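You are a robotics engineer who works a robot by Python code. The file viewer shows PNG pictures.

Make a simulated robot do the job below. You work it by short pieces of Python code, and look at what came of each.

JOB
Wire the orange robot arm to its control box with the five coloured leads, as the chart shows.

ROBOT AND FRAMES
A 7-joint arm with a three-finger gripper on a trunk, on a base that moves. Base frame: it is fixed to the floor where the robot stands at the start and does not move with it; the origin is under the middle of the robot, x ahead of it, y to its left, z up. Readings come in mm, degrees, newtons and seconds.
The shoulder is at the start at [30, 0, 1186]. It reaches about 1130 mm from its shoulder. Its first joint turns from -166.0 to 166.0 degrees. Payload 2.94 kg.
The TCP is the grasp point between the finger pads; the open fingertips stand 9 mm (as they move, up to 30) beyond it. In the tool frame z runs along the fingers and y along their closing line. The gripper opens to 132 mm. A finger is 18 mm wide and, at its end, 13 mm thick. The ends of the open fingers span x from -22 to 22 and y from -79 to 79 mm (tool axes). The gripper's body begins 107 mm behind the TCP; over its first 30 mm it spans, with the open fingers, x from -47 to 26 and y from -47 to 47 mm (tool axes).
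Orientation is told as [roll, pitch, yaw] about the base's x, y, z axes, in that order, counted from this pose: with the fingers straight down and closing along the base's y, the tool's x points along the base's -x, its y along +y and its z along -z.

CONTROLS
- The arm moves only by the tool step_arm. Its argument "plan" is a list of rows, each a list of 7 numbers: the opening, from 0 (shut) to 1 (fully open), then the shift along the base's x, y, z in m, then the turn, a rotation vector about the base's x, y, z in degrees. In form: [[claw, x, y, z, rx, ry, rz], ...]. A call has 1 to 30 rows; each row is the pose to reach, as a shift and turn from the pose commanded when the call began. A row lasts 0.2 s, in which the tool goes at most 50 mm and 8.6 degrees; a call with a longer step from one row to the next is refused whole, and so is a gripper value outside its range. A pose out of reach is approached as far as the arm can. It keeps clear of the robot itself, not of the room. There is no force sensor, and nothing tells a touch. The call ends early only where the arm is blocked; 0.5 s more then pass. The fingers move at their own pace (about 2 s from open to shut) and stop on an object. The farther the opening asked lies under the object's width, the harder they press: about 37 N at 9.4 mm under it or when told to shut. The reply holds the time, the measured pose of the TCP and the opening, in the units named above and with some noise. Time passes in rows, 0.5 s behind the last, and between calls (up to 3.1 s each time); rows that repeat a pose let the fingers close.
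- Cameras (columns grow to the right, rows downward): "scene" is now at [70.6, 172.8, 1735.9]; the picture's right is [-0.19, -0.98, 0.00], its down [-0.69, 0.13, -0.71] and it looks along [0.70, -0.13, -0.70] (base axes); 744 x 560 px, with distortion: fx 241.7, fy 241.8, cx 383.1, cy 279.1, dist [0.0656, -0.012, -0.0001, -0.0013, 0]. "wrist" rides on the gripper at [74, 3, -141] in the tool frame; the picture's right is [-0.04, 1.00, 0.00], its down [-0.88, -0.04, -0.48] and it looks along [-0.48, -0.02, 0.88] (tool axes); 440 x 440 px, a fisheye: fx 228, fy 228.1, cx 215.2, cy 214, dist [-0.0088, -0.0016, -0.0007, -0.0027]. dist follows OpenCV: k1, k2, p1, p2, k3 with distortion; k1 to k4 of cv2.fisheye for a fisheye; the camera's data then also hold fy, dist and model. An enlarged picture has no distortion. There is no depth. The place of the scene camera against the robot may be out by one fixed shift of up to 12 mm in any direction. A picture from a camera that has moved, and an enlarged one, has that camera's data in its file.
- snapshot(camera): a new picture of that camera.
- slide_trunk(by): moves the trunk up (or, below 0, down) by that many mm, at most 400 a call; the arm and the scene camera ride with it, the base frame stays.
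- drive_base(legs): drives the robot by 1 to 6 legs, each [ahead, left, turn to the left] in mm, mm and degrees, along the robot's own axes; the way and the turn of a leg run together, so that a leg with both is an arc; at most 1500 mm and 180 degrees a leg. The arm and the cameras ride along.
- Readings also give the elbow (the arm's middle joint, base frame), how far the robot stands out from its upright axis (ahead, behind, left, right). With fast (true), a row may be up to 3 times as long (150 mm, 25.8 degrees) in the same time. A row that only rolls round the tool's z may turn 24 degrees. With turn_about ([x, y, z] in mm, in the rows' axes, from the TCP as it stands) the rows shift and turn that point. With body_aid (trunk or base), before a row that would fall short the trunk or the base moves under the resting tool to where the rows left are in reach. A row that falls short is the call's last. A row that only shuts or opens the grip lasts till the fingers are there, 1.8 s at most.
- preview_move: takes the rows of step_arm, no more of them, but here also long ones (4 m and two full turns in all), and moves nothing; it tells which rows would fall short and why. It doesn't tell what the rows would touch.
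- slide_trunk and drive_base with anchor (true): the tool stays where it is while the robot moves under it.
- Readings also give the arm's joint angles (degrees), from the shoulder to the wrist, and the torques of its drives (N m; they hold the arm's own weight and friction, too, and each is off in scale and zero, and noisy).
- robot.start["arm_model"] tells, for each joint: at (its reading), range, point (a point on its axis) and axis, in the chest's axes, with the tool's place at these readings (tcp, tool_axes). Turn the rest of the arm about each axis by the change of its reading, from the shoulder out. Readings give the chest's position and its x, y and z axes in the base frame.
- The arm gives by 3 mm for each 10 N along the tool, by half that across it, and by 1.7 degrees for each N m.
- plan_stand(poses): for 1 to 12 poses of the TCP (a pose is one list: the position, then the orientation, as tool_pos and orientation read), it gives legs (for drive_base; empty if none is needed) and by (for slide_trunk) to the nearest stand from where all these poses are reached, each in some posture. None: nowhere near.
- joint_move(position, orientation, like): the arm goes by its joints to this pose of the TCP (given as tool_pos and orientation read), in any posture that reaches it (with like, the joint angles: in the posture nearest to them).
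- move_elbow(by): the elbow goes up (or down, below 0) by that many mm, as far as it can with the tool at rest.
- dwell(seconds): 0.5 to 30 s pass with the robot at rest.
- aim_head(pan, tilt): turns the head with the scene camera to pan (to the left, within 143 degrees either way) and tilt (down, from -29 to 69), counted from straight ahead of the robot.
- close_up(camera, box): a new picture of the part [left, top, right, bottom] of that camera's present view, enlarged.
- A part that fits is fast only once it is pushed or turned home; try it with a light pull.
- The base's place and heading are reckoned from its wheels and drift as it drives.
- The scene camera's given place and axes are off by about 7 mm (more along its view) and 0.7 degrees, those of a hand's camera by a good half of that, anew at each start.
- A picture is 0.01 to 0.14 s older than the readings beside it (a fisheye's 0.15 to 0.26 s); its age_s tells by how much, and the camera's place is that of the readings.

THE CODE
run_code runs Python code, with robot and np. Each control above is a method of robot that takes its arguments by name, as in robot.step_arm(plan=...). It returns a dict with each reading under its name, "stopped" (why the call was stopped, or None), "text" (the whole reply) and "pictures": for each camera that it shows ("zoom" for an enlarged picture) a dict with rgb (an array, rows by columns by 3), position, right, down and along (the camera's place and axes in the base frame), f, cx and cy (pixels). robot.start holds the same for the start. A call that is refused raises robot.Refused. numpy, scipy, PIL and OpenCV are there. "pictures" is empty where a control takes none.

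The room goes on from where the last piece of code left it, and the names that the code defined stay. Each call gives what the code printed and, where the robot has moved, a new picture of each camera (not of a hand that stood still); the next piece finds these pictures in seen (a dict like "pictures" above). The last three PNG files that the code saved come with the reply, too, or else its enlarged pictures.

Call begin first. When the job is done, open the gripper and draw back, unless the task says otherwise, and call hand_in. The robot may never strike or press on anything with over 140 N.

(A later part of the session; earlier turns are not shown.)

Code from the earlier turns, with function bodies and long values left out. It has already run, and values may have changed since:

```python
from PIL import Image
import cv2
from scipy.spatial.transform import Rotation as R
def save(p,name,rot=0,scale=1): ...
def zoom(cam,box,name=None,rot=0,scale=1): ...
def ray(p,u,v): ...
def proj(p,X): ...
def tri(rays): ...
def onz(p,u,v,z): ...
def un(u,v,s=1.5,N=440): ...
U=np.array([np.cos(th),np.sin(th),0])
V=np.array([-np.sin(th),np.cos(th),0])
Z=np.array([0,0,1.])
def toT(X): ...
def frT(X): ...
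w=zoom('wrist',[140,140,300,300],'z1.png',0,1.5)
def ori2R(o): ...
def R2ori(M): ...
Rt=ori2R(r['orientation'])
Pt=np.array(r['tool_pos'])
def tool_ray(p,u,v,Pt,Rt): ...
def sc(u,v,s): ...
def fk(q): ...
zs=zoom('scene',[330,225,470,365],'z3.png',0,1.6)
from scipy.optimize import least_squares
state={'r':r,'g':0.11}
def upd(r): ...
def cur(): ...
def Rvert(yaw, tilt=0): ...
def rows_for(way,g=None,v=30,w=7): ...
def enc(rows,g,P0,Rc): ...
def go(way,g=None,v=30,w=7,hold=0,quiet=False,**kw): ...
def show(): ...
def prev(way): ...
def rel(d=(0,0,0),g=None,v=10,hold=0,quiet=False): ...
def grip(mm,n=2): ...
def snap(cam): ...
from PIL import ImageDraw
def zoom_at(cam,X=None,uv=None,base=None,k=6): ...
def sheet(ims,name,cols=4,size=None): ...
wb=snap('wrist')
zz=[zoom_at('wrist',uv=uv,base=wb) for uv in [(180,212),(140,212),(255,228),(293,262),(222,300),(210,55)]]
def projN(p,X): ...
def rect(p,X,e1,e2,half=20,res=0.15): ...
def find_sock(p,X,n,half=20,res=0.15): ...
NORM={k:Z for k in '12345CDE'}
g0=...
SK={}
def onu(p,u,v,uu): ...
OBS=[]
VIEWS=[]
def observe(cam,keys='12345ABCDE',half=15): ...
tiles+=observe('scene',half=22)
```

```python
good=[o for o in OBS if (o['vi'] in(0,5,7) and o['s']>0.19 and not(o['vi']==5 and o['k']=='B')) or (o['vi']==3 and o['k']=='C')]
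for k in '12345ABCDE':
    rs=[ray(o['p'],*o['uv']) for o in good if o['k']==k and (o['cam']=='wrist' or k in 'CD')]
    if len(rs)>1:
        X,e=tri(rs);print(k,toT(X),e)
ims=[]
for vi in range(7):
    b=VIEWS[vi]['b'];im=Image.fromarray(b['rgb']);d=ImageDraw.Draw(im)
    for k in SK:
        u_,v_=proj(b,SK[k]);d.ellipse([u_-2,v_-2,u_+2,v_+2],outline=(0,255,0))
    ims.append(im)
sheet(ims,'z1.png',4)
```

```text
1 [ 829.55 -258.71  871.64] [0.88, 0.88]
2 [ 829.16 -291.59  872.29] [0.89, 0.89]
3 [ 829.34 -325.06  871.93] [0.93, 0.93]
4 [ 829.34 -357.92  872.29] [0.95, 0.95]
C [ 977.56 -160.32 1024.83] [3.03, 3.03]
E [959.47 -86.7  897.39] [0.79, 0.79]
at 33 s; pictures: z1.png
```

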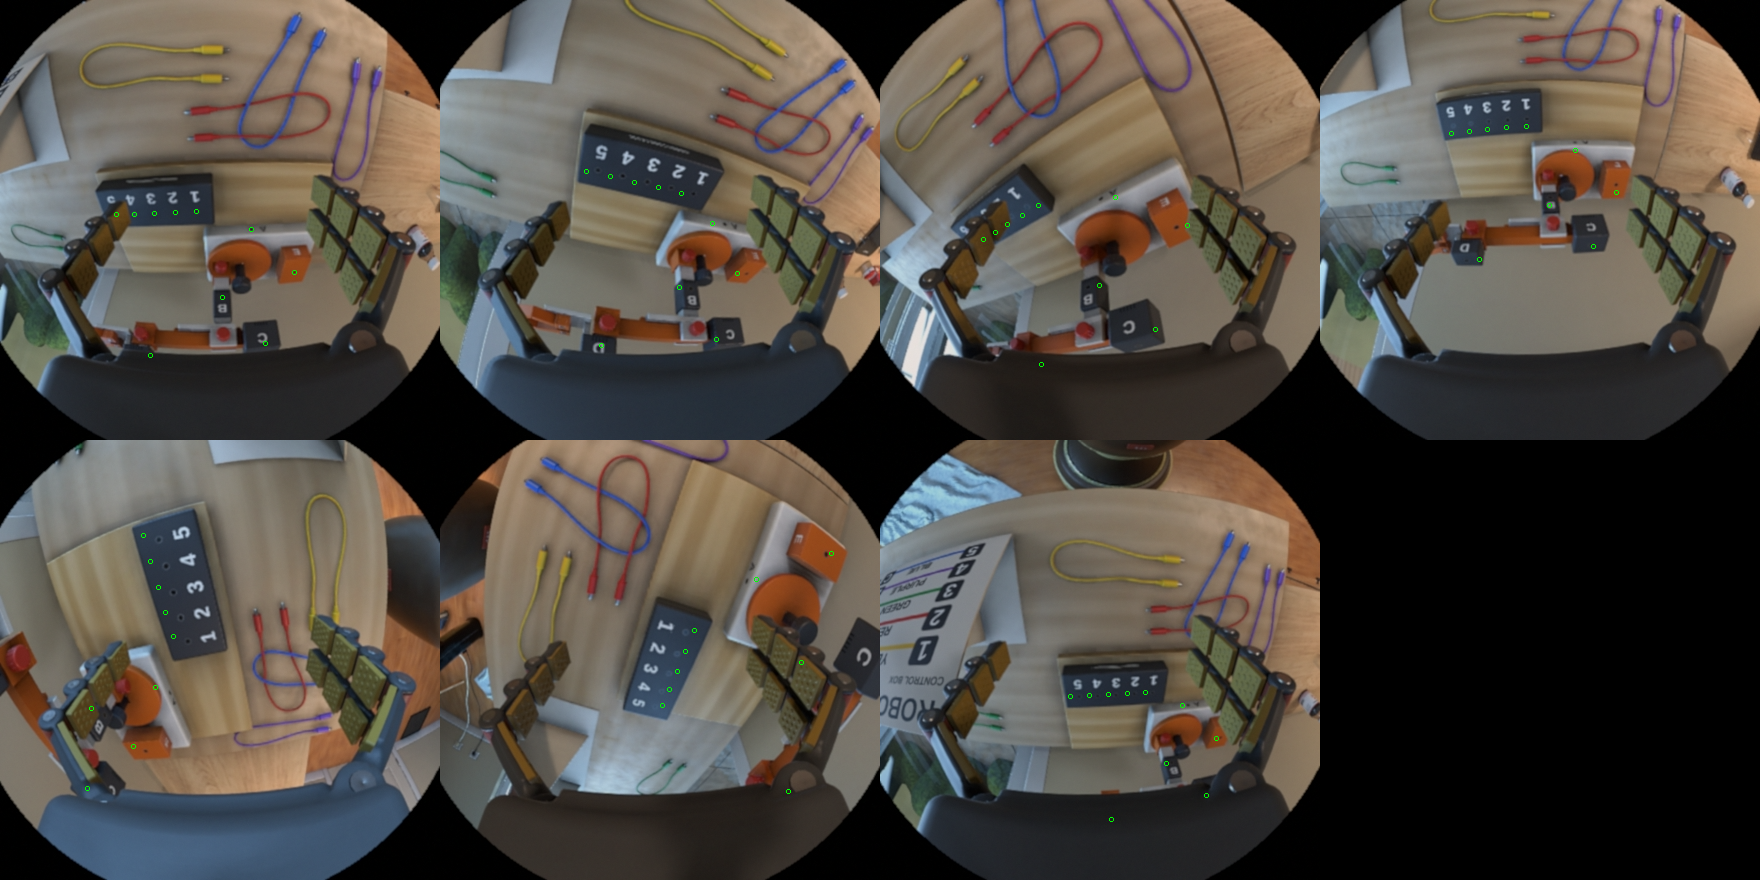

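```python
for k in '1234': SK[k]=onz(zz[g0[k][0]],*g0[k][1],865)
SK['5']=SK['4']+(SK['4']-SK['1'])/3
SK['A']=onz(zz[2],190,224,833);SK['E']=onz(zz[3],208,255,893);SK['B']=onu(zz[4],217,187,950)
SK['C']=frT([965,-162,1035]);SK['D']=frT([965,-338,1058])
OBS=good
tiles=observe('wrist',half=20)
for P,Rm in [([740,-330,1000],Rvert(20,15)),([780,-130,1000],Rvert(-30,10)),([800,-250,1130],Rvert(0,15)),([800,-280,1180],Rvert(15,30)),([780,-300,1000],Rvert(80,0)),([780,-230,1000],Rvert(-70,0)),([760,-230,930],Rvert(0,15))]:
    go([(frT(P),Rm)],hold=2,quiet=True);tiles+=observe('wrist',half=20)
sheet(tiles,'z1.png',10)
```

```text
at 50 s; pictures: scene, wrist, z1.png
```

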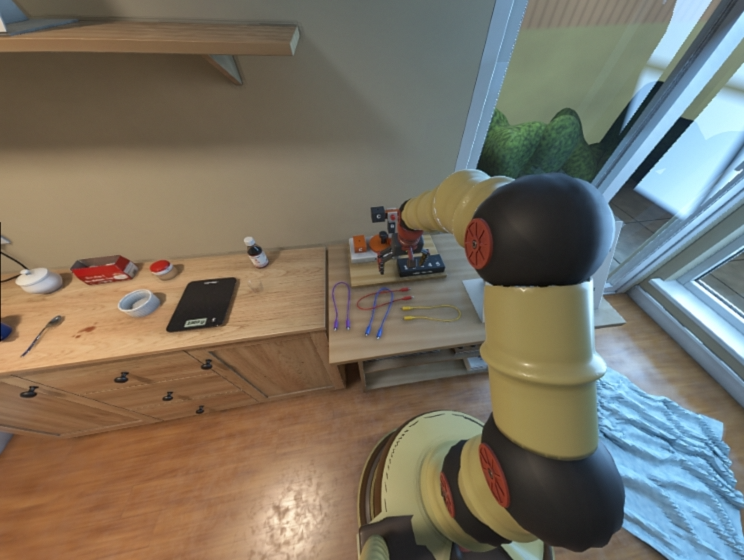

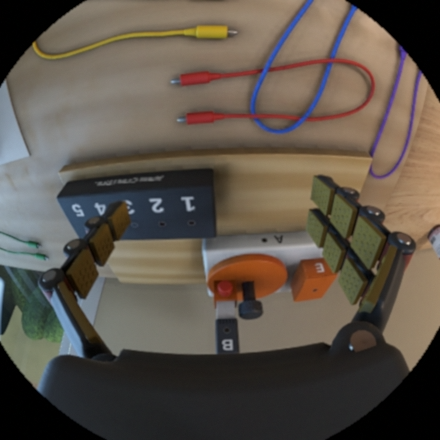

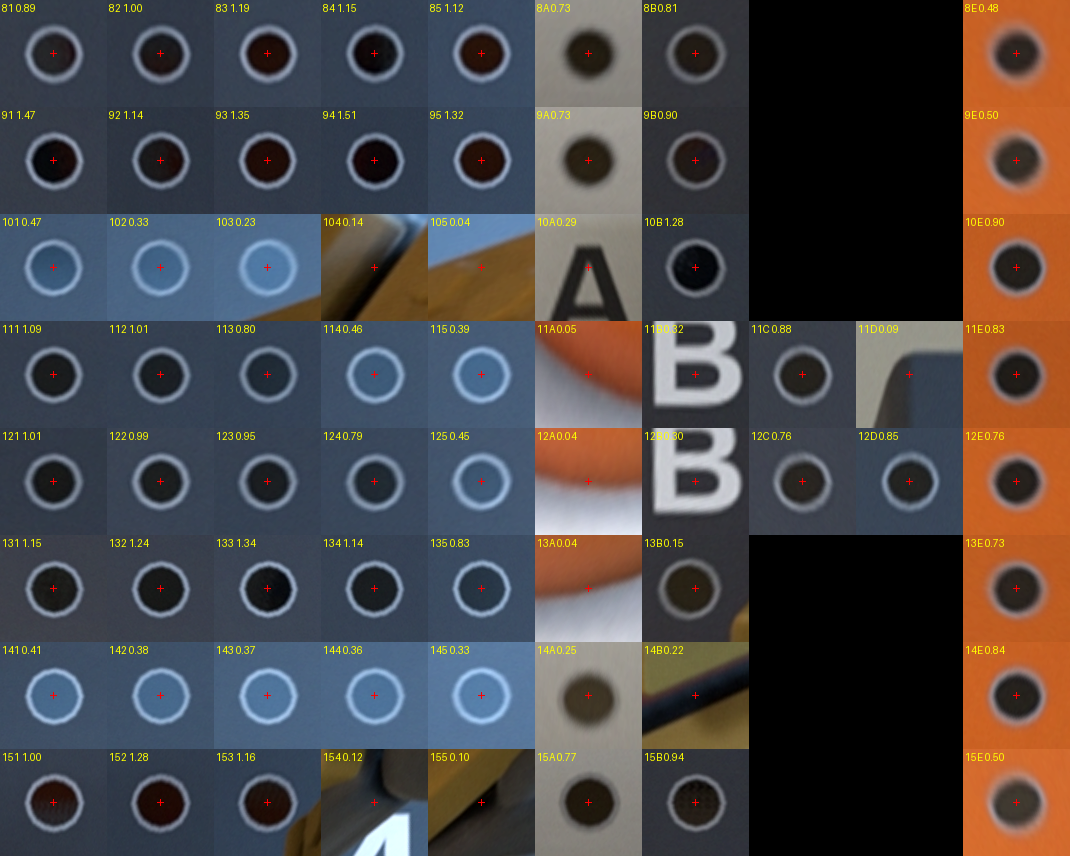

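```python
bad={(10,'4'),(10,'5'),(10,'A'),(11,'A'),(11,'B'),(11,'D'),(12,'A'),(12,'B'),(13,'A'),(13,'B'),(14,'A'),(14,'B'),(15,'4'),(15,'5')}
OBS=[o for o in OBS if (o['vi'],o['k']) not in bad]
KEYS='12345ABCDE'
def corr(p,c):
    M=np.stack([p['right'],p['down'],p['along']],1)
    M2=M@R.from_rotvec(np.radians(c[3:6])).as_matrix()
    q=dict(p);q['position']=p['position']+M@c[:3];q['right'],q['down'],q['along']=M2.T
    return q
def resid(x,OB,prior=True):
    out=[]
    for o in OB:
        c=x[:6] if o['cam']=='wrist' else x[6:12]
        p=corr(o['p'],c);i=KEYS.index(o['k']);X=x[12+3*i:15+3*i]
        oo,d=ray(p,*o['uv']);e=X-oo;e=e-d*(e@d)
        out+=list(e*(1 if o['cam']=='wrist' else 0.7))
    if prior: out+=list(x[:3]/4*.5)+list(x[3:6]/.6*.5)+list(x[6:9]/10*.5)+list(x[9:12]/.7*.5)
    return np.array(out)
x0=np.concatenate([np.zeros(12)]+[SK[k] for k in KEYS])
s=least_squares(resid,x0,args=(OBS,),loss='soft_l1')
print(s.x[:6],s.x[6:12])
for i,k in enumerate(KEYS): print(k,toT(s.x[12+3*i:15+3*i]))
e=resid(s.x,OBS,False).reshape(-1,3)
for vi in sorted({o['vi'] for o in OBS}):
    m=[j for j,o in enumerate(OBS) if o['vi']==vi];print(vi,toT(e[m].mean(0)),e[m].std(0))
```

```text
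[-3.73 -1.82  9.15 -0.09  0.25  0.35] [10.76 -0.77  0.41 -0.25  0.36  0.46]
1 [ 826.07 -258.93  872.98]
2 [ 826.02 -290.94  872.77]
3 [ 825.96 -323.03  872.62]
4 [ 825.9  -355.09  873.07]
5 [ 825.99 -387.15  872.52]
A [ 883.69 -172.34  853.07]
B [ 930.33 -226.79  953.97]
C [ 946.84 -173.79 1043.34]
D [ 948.96 -349.15 1061.06]
E [947.89 -95.14 902.35]
0 [0.03 0.06 0.06] [0.15 0.21 0.14]
3 [ 0.56 -0.17  0.67] [0. 0. 0.]
5 [ 0.07  0.77 -0.45] [0.16 0.29 0.15]
7 [ 0.7   2.18 -0.38] [1.59 6.43 1.41]
8 [-0.06 -0.22 -0.13] [0.29 0.15 0.28]
9 [-0.05  0.49  0.19] [0.28 0.12 0.05]
10 [1.08 1.   0.16] [0.54 0.21 0.09]
11 [ 0.19  0.03 -0.01] [0.19 0.24 0.18]
12 [-0.27  0.07 -0.18] [0.13 0.14 0.11]
13 [ 0.08 -0.35  0.03] [0.29 0.3  0.27]
14 [-0.78 -1.    0.11] [0.46 0.2  0.33]
15 [ 0.03 -0.76  0.17] [0.24 0.33 0.13]
at 50 s; pictures: none, as the robot has not moved
```

```python
e=np.linalg.norm(resid(s.x,OBS,False).reshape(-1,3),axis=1)
print([(o['vi'],o['k'],round(x,1)) for o,x in zip(OBS,e) if x>1.8])
OBS=[o for o,x in zip(OBS,e) if x<3]
s=least_squares(resid,s.x,args=(OBS,),loss='soft_l1')
CW,CS=s.x[:6].copy(),s.x[6:12].copy();print(CW,CS)
for i,k in enumerate(KEYS): SK[k]=s.x[12+3*i:15+3*i].copy();print(k,toT(SK[k]))
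wc=corr(w,CW)
for n,uv,x in [('R tip',(360,130),22),('R pad end',(371,178),22),('L tip',(283,199),9),('L pad end',(277,250),9),('R joint3',(443,174),24),('L j3',(202,256),11),('R back',(425,133),22),('L back',(218,205),9)]:
    o,d=tool_ray(wc,*sc(*uv,1.5),Pt,Rt);print(n,o+d*(x-o[0])/d[0])
print(o)
# corrected picture helpers
_snap=snap;_zoom=zoom
def snap(cam): return corr(_snap(cam),CW if cam=='wrist' else CS)
def zoom(cam,box,name=None,rot=0,scale=1): return corr(_zoom(cam,box,name,rot,scale),CW if cam=='wrist' else CS)
wb=snap('wrist')
za=zoom_at('wrist',uv=(212,33),base=wb,k=5)
go([(frT([640,-230,900]),Rvert(80,0))],hold=2)
wb=snap('wrist')
zb=zoom_at('wrist',frT([625,-225,810]),base=wb,k=4)
sheet([za['rgb'],zb['rgb']],'z1.png',2,size=880)
```

```text
[(7, '4', np.float64(20.2)), (14, 'E', np.float64(1.9))]
[-3.82 -1.8   9.34 -0.07  0.27  0.35] [ 9.56  2.36 -2.22 -0.1   0.5   0.13]
1 [ 826.01 -258.98  872.93]
2 [ 825.96 -290.98  872.72]
3 [ 825.97 -323.01  872.43]
4 [ 826.13 -355.02  872.28]
5 [ 826.02 -387.14  872.29]
A [ 883.08 -172.63  853.44]
B [ 930.38 -226.82  953.78]
C [ 947.61 -173.5  1042.66]
D [ 947.55 -348.79 1062.48]
E [947.88 -95.13 902.13]
R tip [22.    7.64 28.09]
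R pad end [22.    7.84  1.61]
L tip [ 9.   -7.88 27.19]
L pad end [ 9.   -8.46  3.3 ]
R joint3 [24.   18.83 -3.48]
L j3 [ 11.   -20.74  -2.1 ]
R back [22.   19.58 24.34]
L back [  9.   -20.64  25.56]
[  71.01   -1.17 -131.04]
T [ 639.79 -230.31  900.8 ] x [-0.175, -0.985, -0.002] z [-0.005, 0.003, -1.0] gap 131.6 q [1.2, -1.3, 31.3, 102.4, 0.3, 47.5, -80.4]
at 54 s; pictures: scene, wrist, z1.png
```

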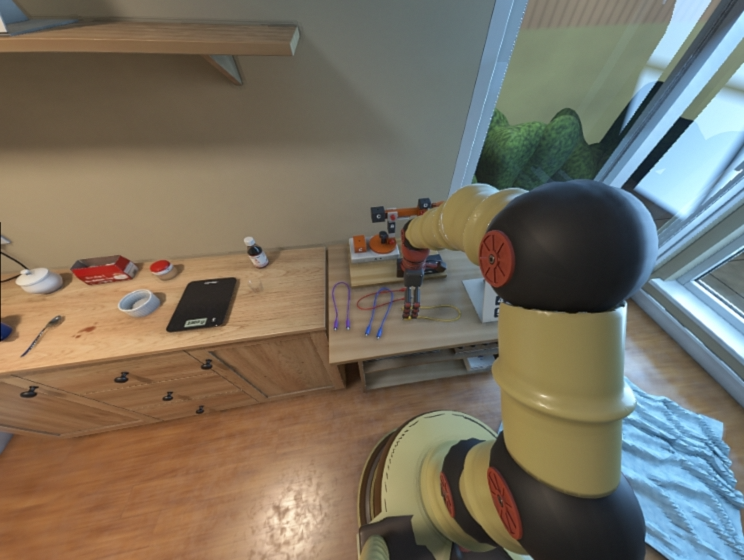

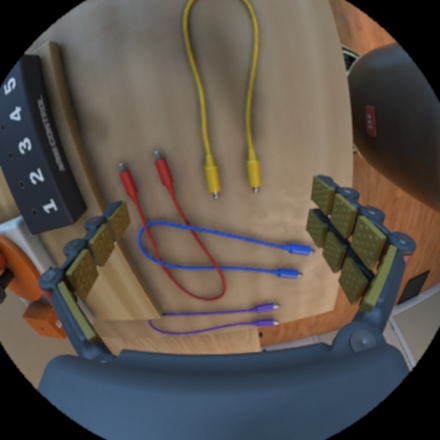

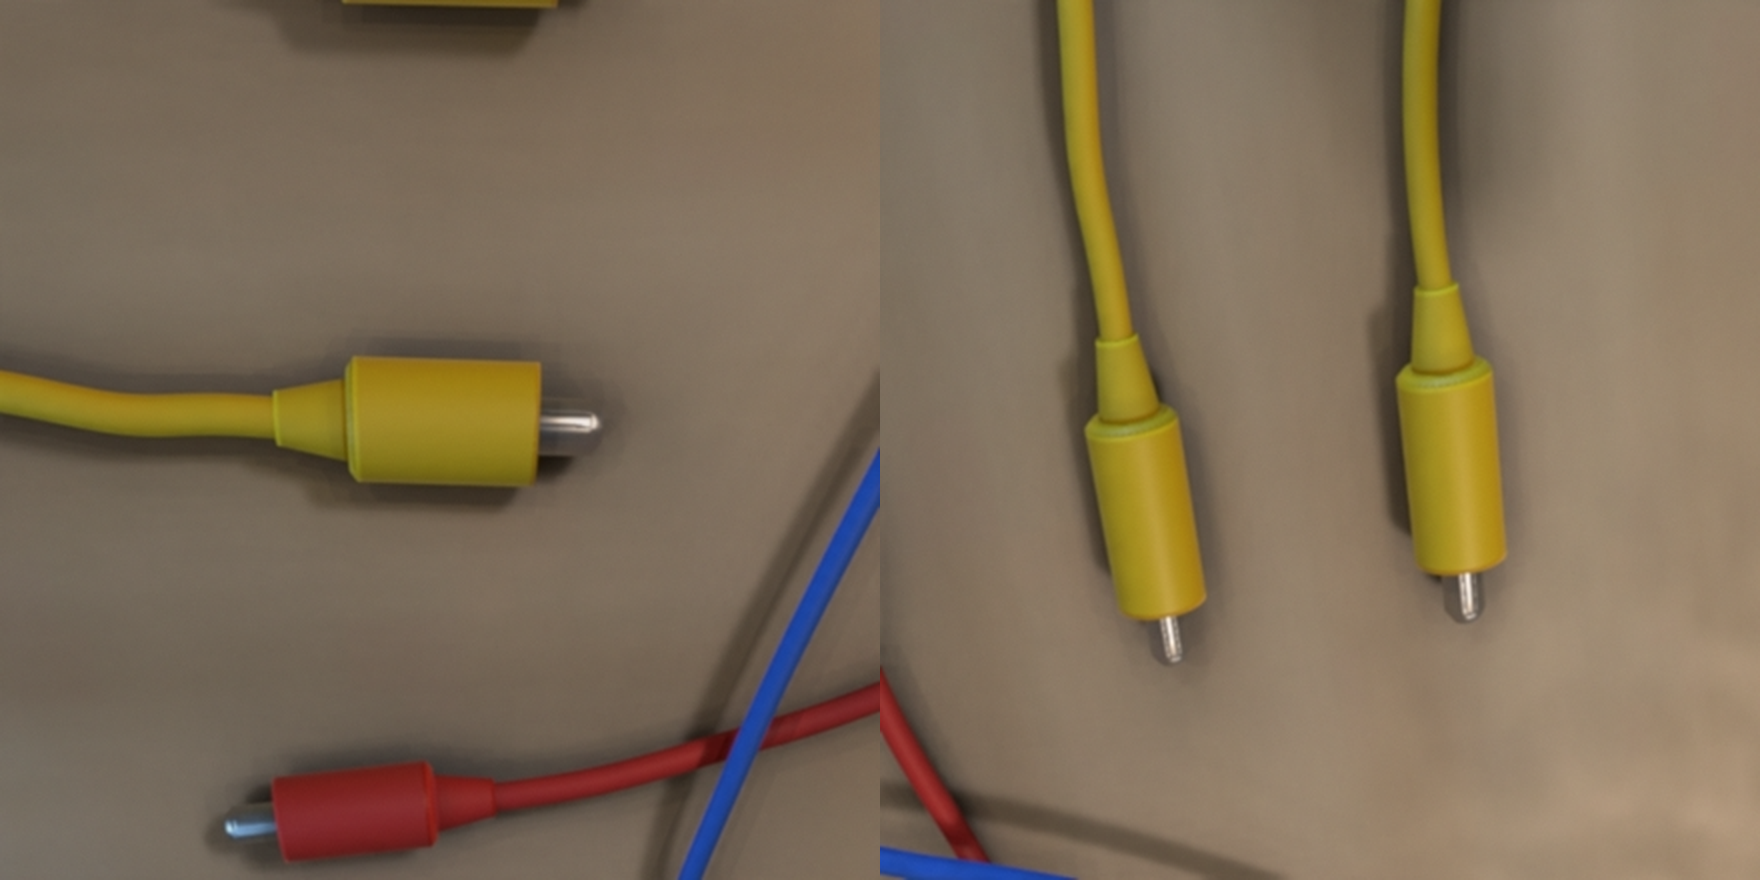

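```python
for n,a,b in [('tip',(603,424),(1173,665)),('front',(538,424),(1164,603)),('rear',(352,419),(1131,420)),('relief',(276,417),(1117,340))]:
    X,e=tri([ray(za,*sc(*a,2)),ray(zb,*sc(b[0]-880,b[1],2))]);print(n,toT(X),e)
zp=X[2]
print([toT(onz(zb,*sc(a-880,b,2),zp)) for a,b in [(1101,520),(1195,510)]])
print([toT(onz(zb,*sc(a-880,b,2),zp)) for a,b in [(1148,635),(1189,632)]])
go([(frT([680,-200,1000]),Rvert(0,15))],hold=2)
wb=snap('wrist');za=zoom('wrist',[60,130,340,410],'z1.png',0,2.5)
go([(frT([740,-60,950]),Rvert(-45,30))],hold=2)
wb2=snap('wrist');zb=zoom('wrist',[90,110,330,350],'z2.png',0,2.5)
```

```text
tip [ 647.85 -206.09  823.33] [0.26, 0.26]
front [ 647.27 -215.    822.35] [0.43, 0.43]
rear [ 645.76 -240.79  823.03] [0.43, 0.43]
relief [ 645.13 -251.2   823.43] [0.46, 0.46]
[array([ 652.25, -228.6 ,  823.43]), array([ 639.93, -227.17,  823.43])]
[array([ 649.94, -211.18,  823.43]), array([ 644.41, -210.36,  823.43])]
T [ 680.66 -200.17  998.5 ] x [-0.967, -0.0, -0.255] z [0.255, 0.002, -0.967] gap 131.6 q [-2.7, -9.0, 27.5, 103.5, -1.2, 43.1, 4.5]
T [739.02 -61.42 949.6 ] x [-0.606, 0.612, -0.508] z [0.357, -0.361, -0.862] gap 131.6 q [-27.9, 3.9, 34.9, 87.6, -38.7, 51.3, 98.3]
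at 60 s; pictures: scene, wrist, z1.png, z2.png
```

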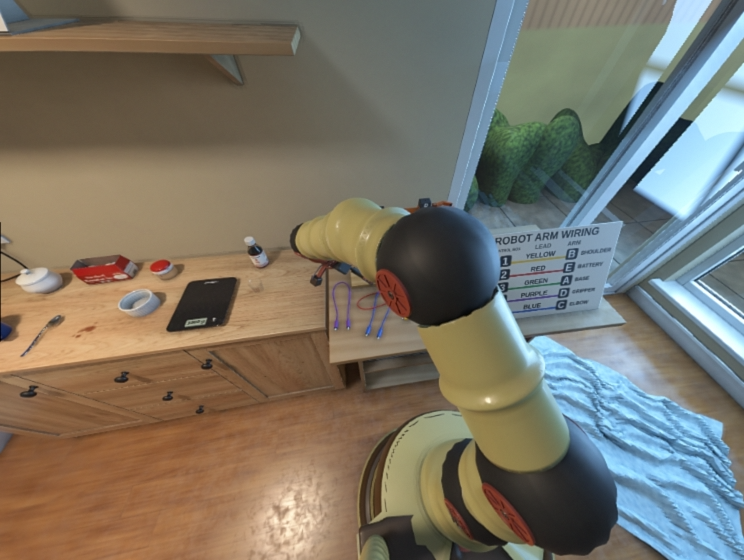

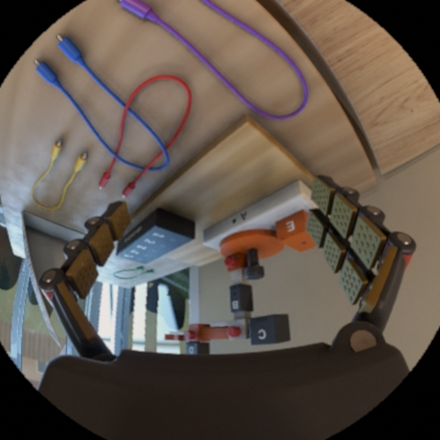

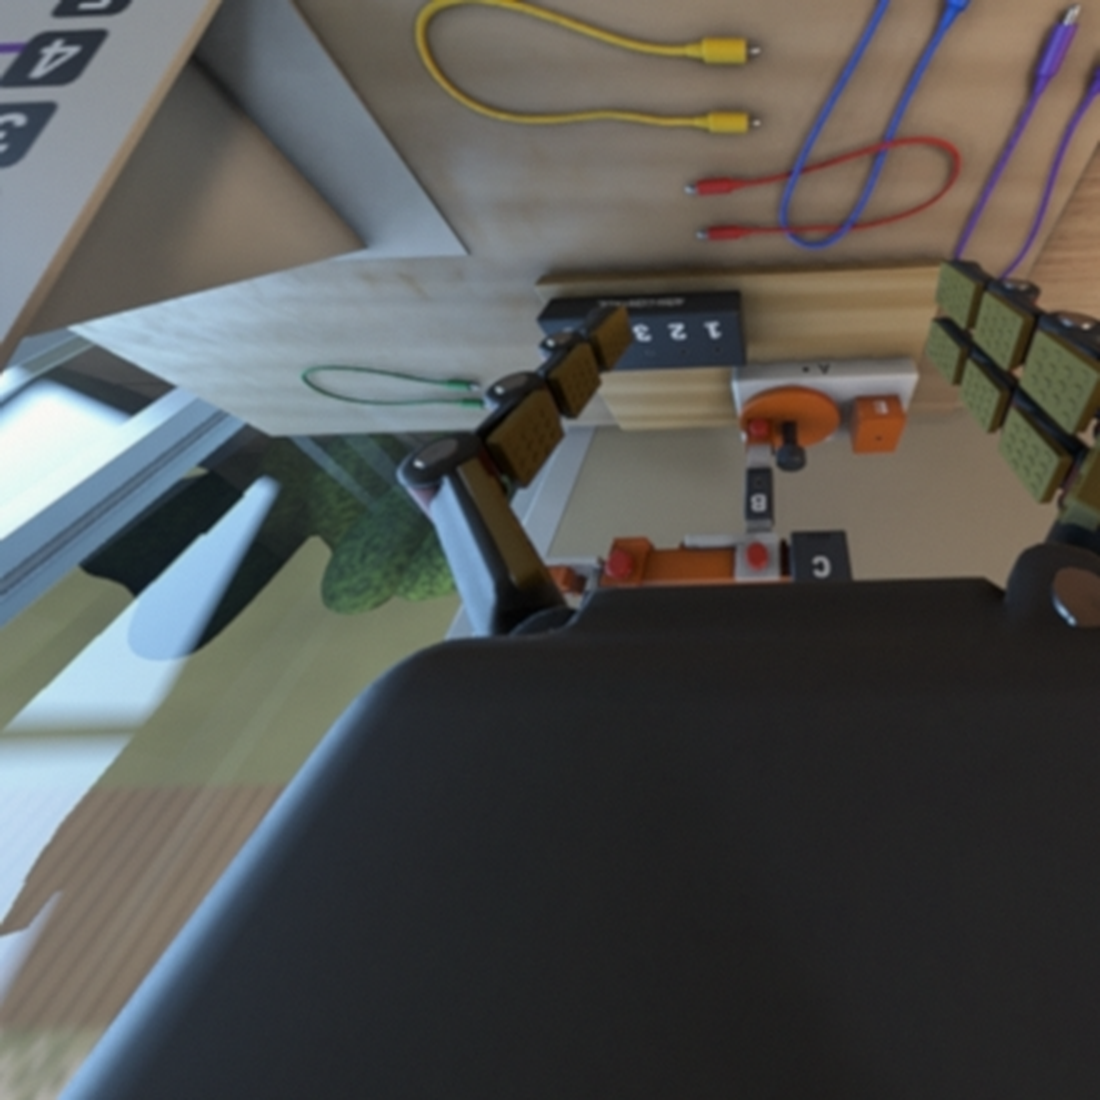

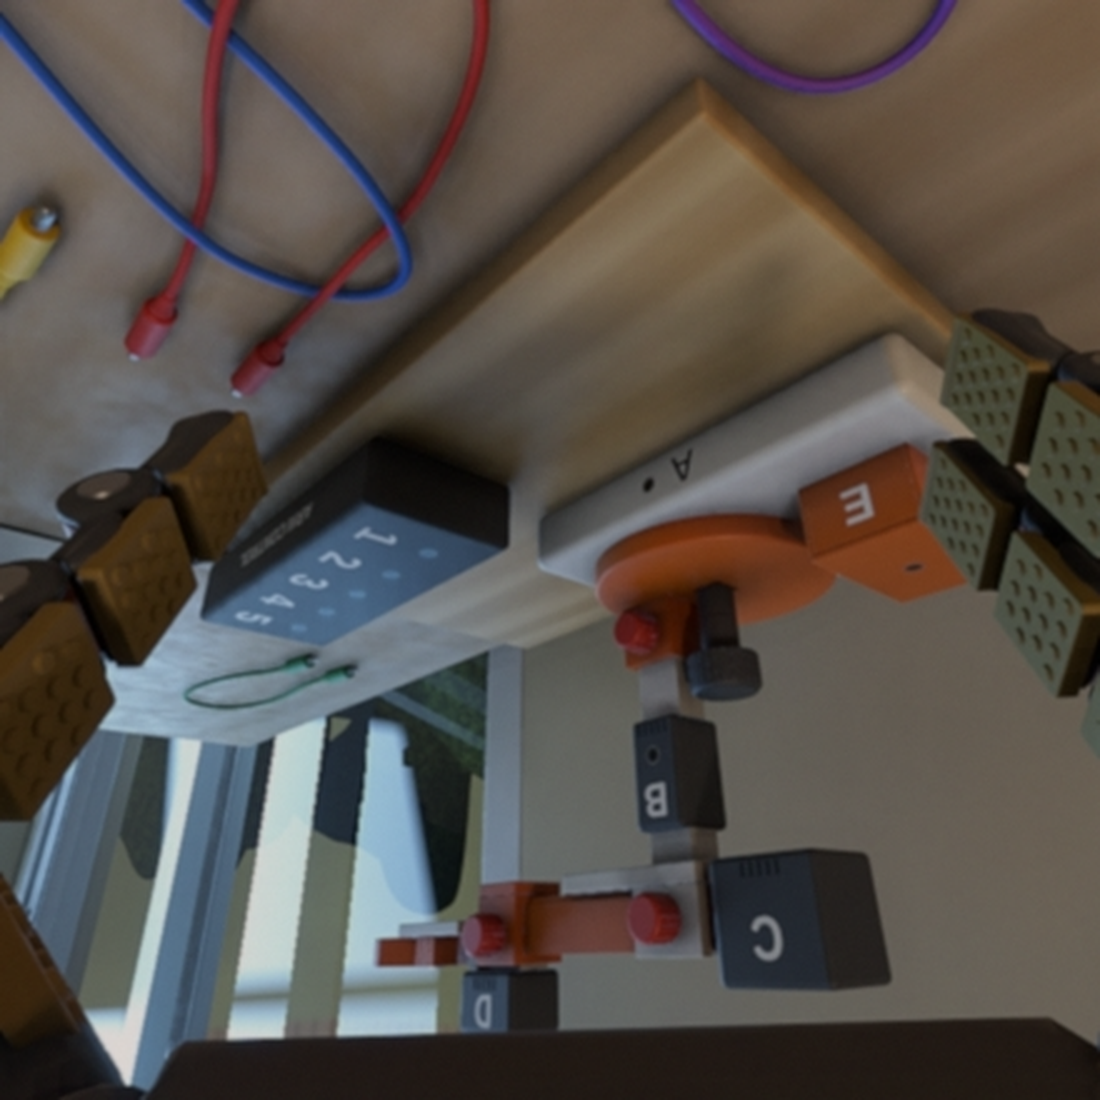

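```python
ZT=816.5;ZP=823
f=lambda a:sc(*a,2.5)
for n,a,b in [('red low knob',(757,428),(634,633)),('red elbow knob',(757,556),(652,919)),('red wrist knob',(619,566),(482,935)),('black knob top',(791,461),(724,685)),('C front bottom left',(845,532),(806,850)),('C front bottom right',(791,532),(711,859)),('white corner top',(733,381),(540,563)),('E front top left',(901,415),(925,510)),('box corner',(740,310),(363,500))]:
    X,e=tri([ray(za,*f(a)),ray(zb,*f(b))]);print(n,toT(X),e)
for n,a in [('green near tip',(481,388)),('green far',(480,403)),('green loop',(304,377)),('chart base corner',(468,254)),('yellow loop',(419,30))]:
    print(n,toT(onz(za,*f(a),ZT+3)))
print('board corner',[toT(onz(zb,*f(a),z)) for a,z in [((699,78),ZT)]])
sb=snap('scene')
for n,uv in dict(tl=(330,362),tr=(624,322),chartFR=(597,310),sbcorner=(326,331),bottle=(259,264),scale=(228,325),backl=(328,245)).items(): print(n,toT(onz(sb,*uv,ZT)))
zc=zoom('scene',[480,210,640,330],'z1.png')
print(sb['position'],toT(sb['position']))
```

```text
red low knob [ 927.09 -228.5   895.95] [0.39, 0.39]
red elbow knob [ 924.93 -226.72 1017.31] [0.04, 0.04]
red wrist knob [ 925.98 -342.55 1020.34] [0.35, 0.35]
black knob top [ 946.7  -193.3   925.55] [0.69, 0.69]
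C front bottom left [ 927.53 -150.56  999.55] [1.2, 1.2]
C front bottom right [ 930.47 -197.38  997.91] [0.38, 0.38]
white corner top [ 887.11 -251.92  861.96] [0.47, 0.47]
E front top left [918.66 -73.5  893.1 ] [0.88, 0.88]
box corner [ 778.8  -232.25  871.62] [0.32, 0.32]
green near tip [ 932.03 -579.48  819.5 ]
green far [ 963.15 -599.74  819.5 ]
green loop [ 896.69 -774.18  819.5 ]
chart base corner [ 742.03 -475.86  819.5 ]
yellow loop [ 589.06 -409.09  819.5 ]
board corner [array([771.76, -45.36, 816.5 ])]
tl [497.75  47.95 816.5 ]
tr [ 484.81 -946.11  816.5 ]
chartFR [ 540.9  -893.92  816.5 ]
sbcorner [606.3   59.05 816.5 ]
bottle [962.39 324.31 816.5 ]
scale [685.1  379.96 816.5 ]
backl [1037.85   43.24  816.5 ]
[ 194.78   37.91 1563.52] [ 188.95  -60.61 1563.52]
at 60 s; pictures: z1.png
```

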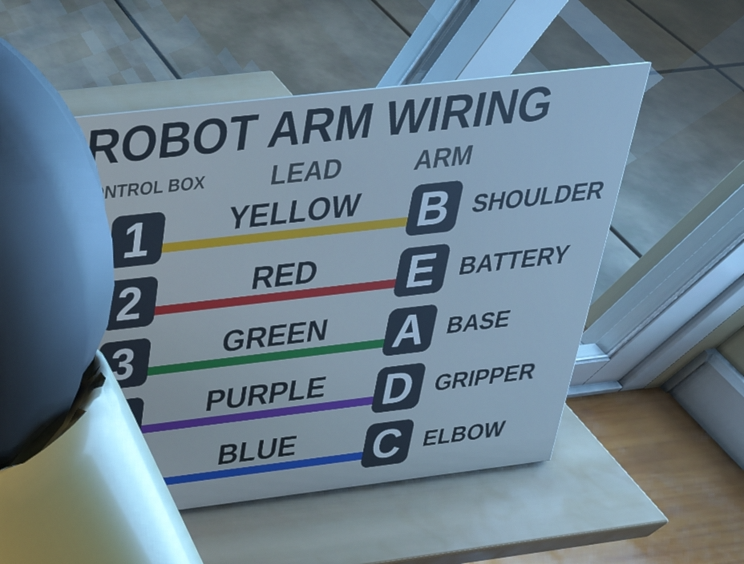

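```python
go([(frT([680,-150,1050]),Rvert(0,0)),(frT([680,-230,1150]),Rvert(0,0))],g=45/132)
upd(robot.slide_trunk(by=170));show()
upd(robot.drive_base(legs=[[60,-75,0]]));show()
print(toT(list(state['r']['robot x, y, heading'][:2])+[0]),state['r']['robot x, y, heading'],state['r']['stands out'])
prev([(frT([880,-580,1250]),Rvert(90)),(frT([932,-617,1000]),Rvert(90)),(frT([932,-617,845]),Rvert(90))])
```

```text
T [ 679.69 -230.79 1148.6 ] x [-1.0, 0.002, 0.005] z [-0.005, 0.003, -1.0] gap 45.1 q [1.2, -0.5, 16.6, 83.9, 0.3, 80.0, -0.2]
T [ 680.5  -230.78 1317.9 ] x [-1.0, 0.002, 0.005] z [-0.005, 0.002, -1.0] gap 45.1 q [1.0, -0.3, 16.3, 84.1, 0.1, 80.0, 0.0]
T [ 738.76 -303.32 1319.2 ] x [-1.0, 0.002, 0.005] z [-0.005, 0.002, -1.0] gap 45.1 q [1.1, -0.5, 16.3, 84.2, 0.1, 80.0, 0.0]
[ 187.18 -301.35    0.  ] [309.2, -173.9, 29.6] [596.0, 301.0, 275.0, 273.0]
every row is in reach
at 67 s; pictures: scene, wrist
```

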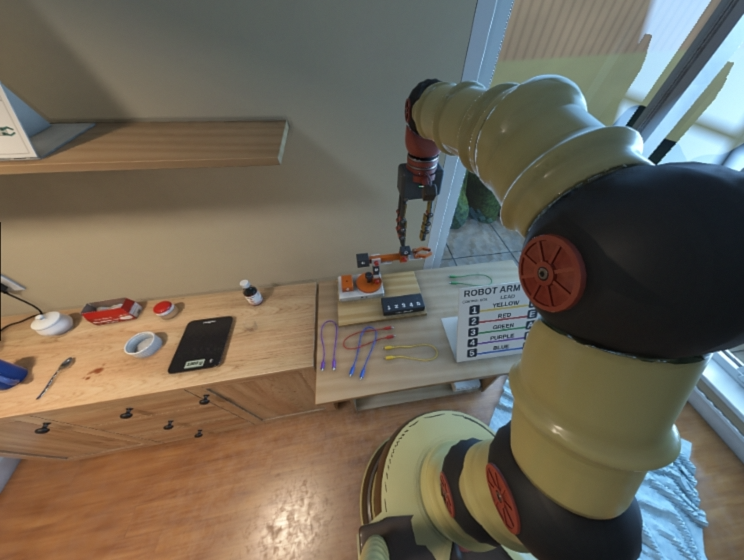

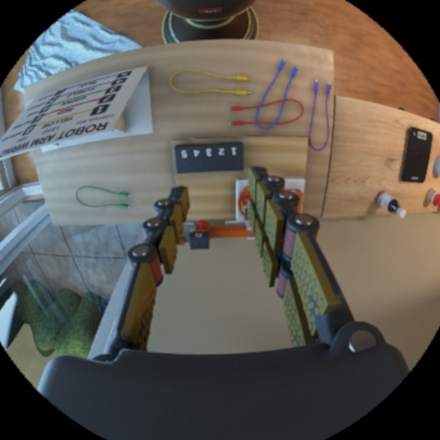

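```python
go([(frT([860,-560,1300]),Rvert(90)),(frT([900,-610,1100]),Rvert(90)),(frT([910,-610,960]),Rvert(90))],v=35,hold=1)
print(toT(state['r']['elbow']))
wb=snap('wrist')
zg=zoom_at('wrist',frT([932,-605,ZP]),base=wb,k=3.5);save(zg,'z1.png',0,2)
```

```text
T [ 910.72 -606.8   958.4 ] x [-0.0, -1.0, -0.003] z [-0.002, 0.003, -1.0] gap 45.1 q [24.9, 43.7, 21.1, 56.7, 0.2, 58.3, -114.1]
[ 562.3  -457.82 1413.9 ]
at 73 s; pictures: scene, wrist, z1.png
```

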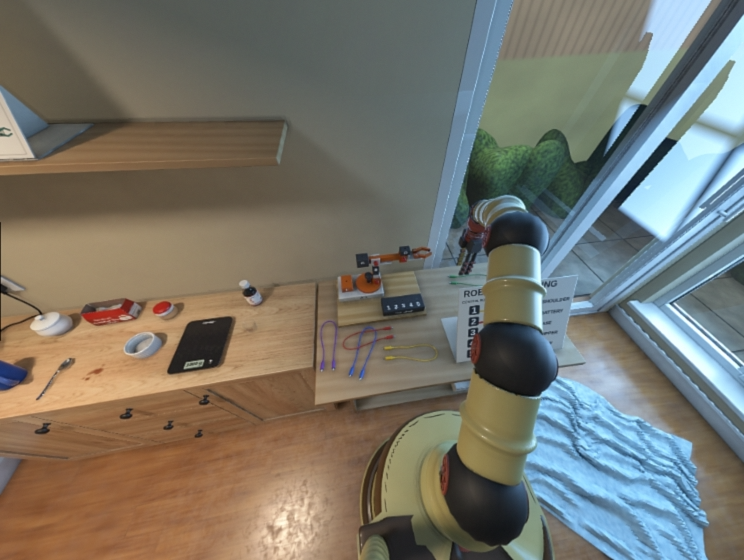

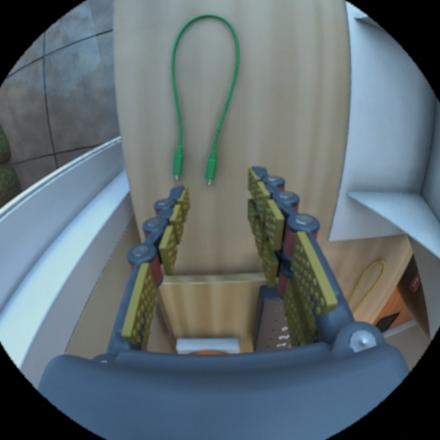

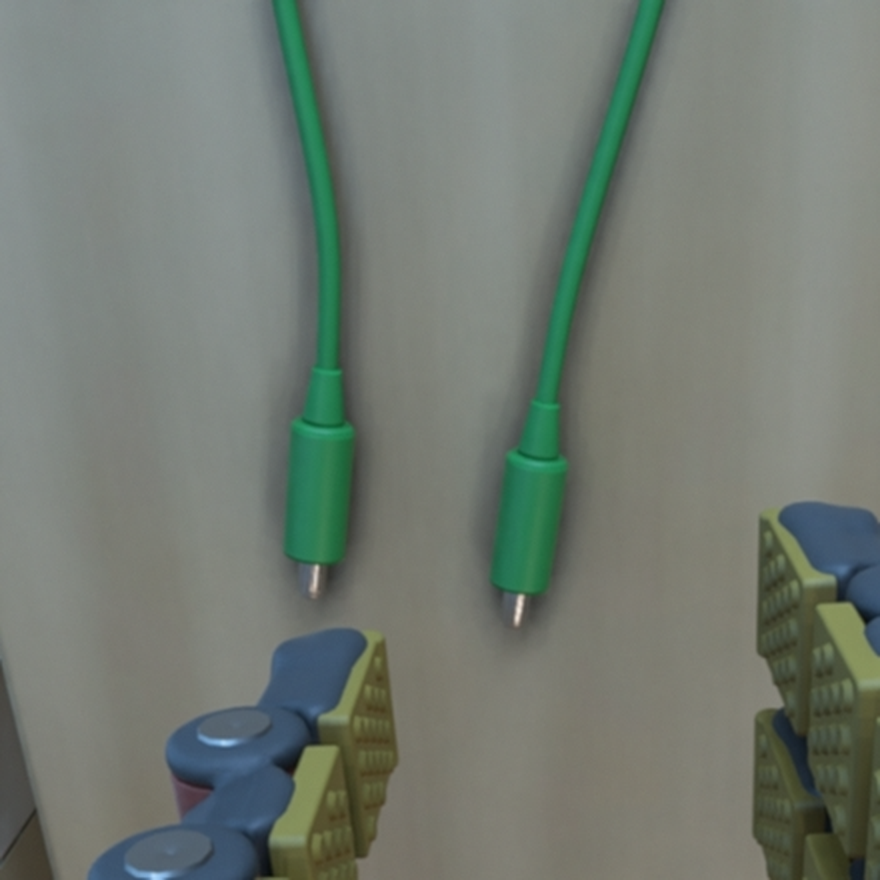

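```python
from scipy.optimize import minimize
HUE=dict(green=(72,14),yellow=(25,7),red=(178,8),blue=(111,8),purple=(138,12))
def cmask(rgb,col,smin=None):
    h=cv2.cvtColor(cv2.GaussianBlur(rgb,(3,3),0),cv2.COLOR_RGB2HSV).astype(np.float32)
    c,wd=HUE[col];dh=np.abs((h[...,0]-c+90)%180-90)
    smin=smin or dict(green=85,yellow=175,red=125,blue=135,purple=95)[col]
    return np.clip((wd-dh)/3+.5,0,1)*np.clip((h[...,1]-smin)/30+.5,0,1)*(h[...,2]>20)
PD=dict(r=6.4,L=26.,pin=9.)
def circ(C,d,r,n=28):
    a=np.cross(d,[0.3,0.5,0.81]);a/=np.linalg.norm(a);b=np.cross(d,a);t=np.linspace(0,2*np.pi,n,endpoint=False)
    return C+r*(np.cos(t)[:,None]*a+np.sin(t)[:,None]*b)
def plug_hulls(p,F,d,r=None,L=None):
    r=r or PD['r'];L=L or PD['L']
    parts=[[(0,r-.3),(-.4,r),(-L+1.2,r),(-L,r-1.2)],[(-L,r*.70),(-L-10.4,r*.48)],[(0,2.75),(7.3,2.75),(9,1.3)]]
    return [cv2.convexHull(projN(p,np.concatenate([circ(F+d*s,d,q) for s,q in pt])).astype(np.float32))[:,0] for pt in parts]
def sil_pts(H):
    pts=[];nrm=[]
    for hi in (0,1):
        h=H[hi];c=h.mean(0);seg=np.roll(h,-1,0)-h;ln=np.linalg.norm(seg,axis=1);cum=np.r_[0,np.cumsum(ln)]
        for s_ in np.arange(0,cum[-1],2.0):
            i=np.searchsorted(cum,s_,'right')-1;q=h[i]+seg[i]*(s_-cum[i])/ln[i];n=np.array([seg[i,1],-seg[i,0]])/ln[i]
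            if n@(q-c)<0:n=-n
            if cv2.pointPolygonTest(H[1-hi],(float(q[0]),float(q[1])),True)>-2: continue
            pts.append(q);nrm.append(n)
    return np.array(pts),np.array(nrm)
from scipy.ndimage import map_coordinates
def sdist(h,P):
    seg=np.roll(h,-1,0)-h;n=np.stack([seg[:,1],-seg[:,0]],1);n/=np.linalg.norm(n,axis=1)[:,None]+1e-9
    if np.mean(np.sum(n*(h-h.mean(0)),1))<0:n=-n
    return np.max(P@n.T-np.sum(n*h,1),1)
def fit_plug(views,col,make,x0,prior=None,rng=(14,8,4,3),smin=None):
    # make(x)->(F,d[,r,L]); edge search along the silhouette's normals
    ms=[cmask(p['rgb'],col,smin) for p in views];x=np.array(x0,float)
    for rg in rng:
        E=[]
        for p,m in zip(views,ms):
            P,N=sil_pts(plug_hulls(p,*make(x)));t=np.arange(-rg,rg+.01,.25)
            Q=P[:,None]+N[:,None]*t[None,:,None]
            val=map_coordinates(m,[Q[...,1],Q[...,0]],order=1,mode='nearest')
            ok=(val[:,:4].mean(1)>.7)&(val[:,-4:].mean(1)<.3)
            pos=-rg+val.sum(1)*.25-.125
            E.append((P+N*pos[:,None])[ok])
        def res(x):
            out=[]
            for p,e in zip(views,E):
                H=plug_hulls(p,*make(x));out.append(np.minimum(sdist(H[0].astype(float),e),sdist(H[1].astype(float),e)))
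            if prior: out.append(prior(x))
            return np.concatenate(out)
        s=least_squares(lambda y:res(y-100),x+100,loss='soft_l1',diff_step=2e-4);x=s.x-100
    return x,float(np.median(np.abs(s.fun))),[len(e) for e in E]
def overlay(p,F,d,*a,scale=2,pts=()):
    im=Image.fromarray(p['rgb']);im=im.resize((im.width*scale,im.height*scale),Image.LANCZOS);dr=ImageDraw.Draw(im)
    if F is not None:
        for h in plug_hulls(p,F,d,*a):
            q=[tuple((z+.5)*scale-.5) for z in h];dr.line(q+q[:1],fill=(255,255,255))
    for X in pts:
        u_,v_=(proj(p,X)+.5)*scale-.5;dr.line([u_-7,v_,u_+7,v_],fill=(255,0,255));dr.line([u_,v_-7,u_,v_+7],fill=(255,0,255))
    return im
def dirT(yaw,pit=0):
    y,q=np.radians(yaw),np.radians(pit);return frT([np.cos(y)*np.cos(q),np.sin(y)*np.cos(q),np.sin(q)])
mk=lambda x:(frT(x[:3]),dirT(x[3],x[4]))
F0=toT(onz(zg,260,293,ZP));print(F0)
x,e,n=fit_plug([zg],'green',mk,[*F0,85,0],prior=lambda x:np.array([(x[2]-ZP)*10,x[4]*10]));print(x,e,n)
go([(frT([x[0]+25,x[1]-45,900]),Rvert(x[3]))],hold=1)
zg2=zoom_at('wrist',frT(x[:3])-13*dirT(x[3]),k=4)
x2,e,n=fit_plug([zg2],'green',mk,x,prior=lambda x:np.array([(x[2]-ZP)*10,x[4]*10]),rng=(22,14,8,4,3));print(x2,e,n)
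mk2=lambda x:(frT(x[:3]),dirT(x[3],x[4]),x[5],x[6])
x3,e,n=fit_plug([zg,zg2],'green',mk2,[*x2,6.4,26]);print(x3,e,n)
sheet([overlay(zg,*mk2(x3)),overlay(zg2,*mk2(x3))],'z1.png',2)
```

```text
[ 921.69 -584.12  823.  ]
[ 922.1  -584.71  822.94   78.63    0.  ] 1.0056502469372504 [112]
T [ 946.33 -630.25  898.7 ] x [-0.196, -0.981, 0.0] z [0.002, -0.0, -1.0] gap 45.1 q [25.3, 55.7, 17.7, 46.7, 0.1, 59.6, -103.0]
[ 939.41 -580.12  823.   -297.31   -0.  ] 0.15895120052707057 [11]
numpy/_core/fromnumeric.py:3860: RuntimeWarning: Mean of empty slice.
  return _methods._mean(a, axis=axis, dtype=dtype,
numpy/_core/_methods.py:144: RuntimeWarning: invalid value encountered in scalar divide
  ret = ret.dtype.type(ret / rcount)
[ 941.29 -580.94  822.88 -297.35    0.1     5.63   25.89] nan [0, 0]
at 74 s; pictures: scene, wrist, z1.png
```

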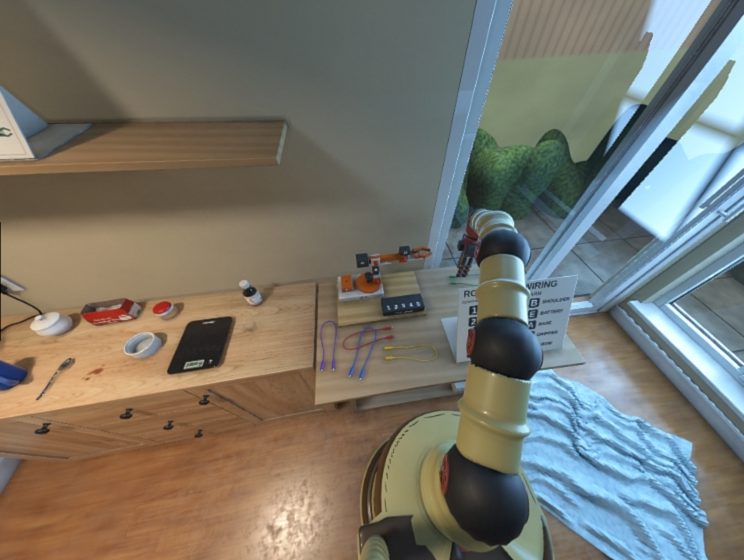

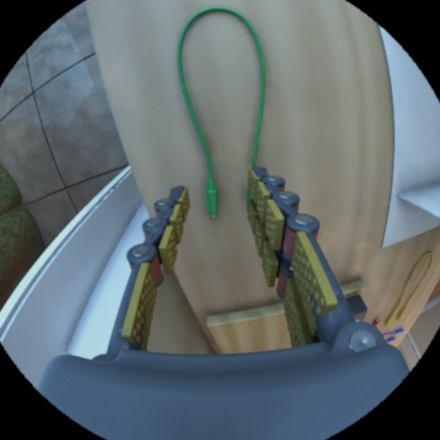

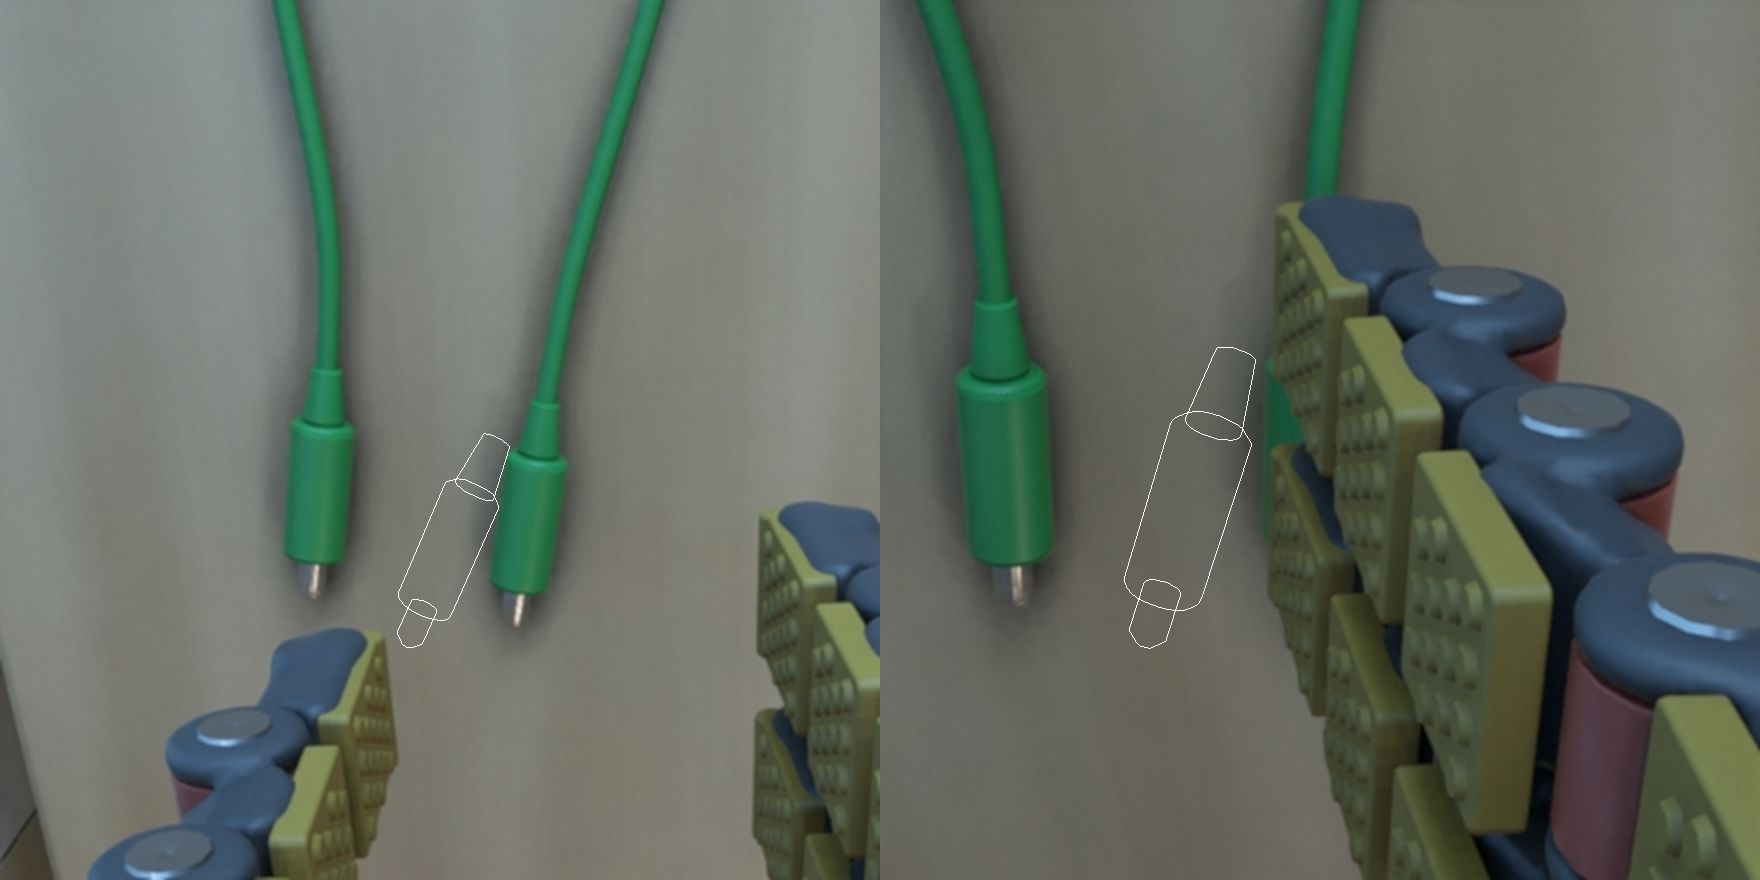

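```python
F0=toT(onz(zg,158,278,ZP));print(F0)
x3,e,n=fit_plug([zg,zg2],'green',mk2,[*F0,88,0,6.4,26]);print(x3,e,n)
o1=[overlay(zg,*mk2(x3)),overlay(zg2,*mk2(x3))]
d=dirT(x[3]);Fp=frT(x[:3])
go([(Fp-d*27+Z*(875-x[2]),Rvert(x[3]))],g=30/132,hold=2)
zg3=zoom_at('wrist',Fp-13*d,k=4)
x4,e,n=fit_plug([zg,zg3],'green',mk2,[*x,6.4,26]);print(x4,e,n)
x5,e,n=fit_plug([zg3],'green',mk,x4[:5],prior=lambda x:np.array([(x[2]-ZP)*10,x[4]*10]));print(x5,e,n)
sheet(o1+[overlay(zg,*mk2(x4)),overlay(zg3,*mk2(x4))],'z1.png',2,size=700)
```

```text
[ 961.31 -592.32  823.  ]
[ 958.47 -600.33  836.01   78.36  -12.31    5.57   26.43] 0.27875713678162484 [85, 147]
T [ 916.74 -613.08  874.8 ] x [-0.196, -0.981, 0.0] z [0.0, 0.0, -1.0] gap 30.4 q [24.9, 50.5, 22.5, 53.6, 0.1, 53.2, -102.7]
[ 921.22 -594.44  835.09   78.81  -13.73    5.48   26.35] 0.5384930829944352 [62, 180]
[ 922.98 -585.77  819.32   78.56    0.03] 1.1059038619983426 [178]
at 75 s; pictures: scene, wrist, z1.png
```

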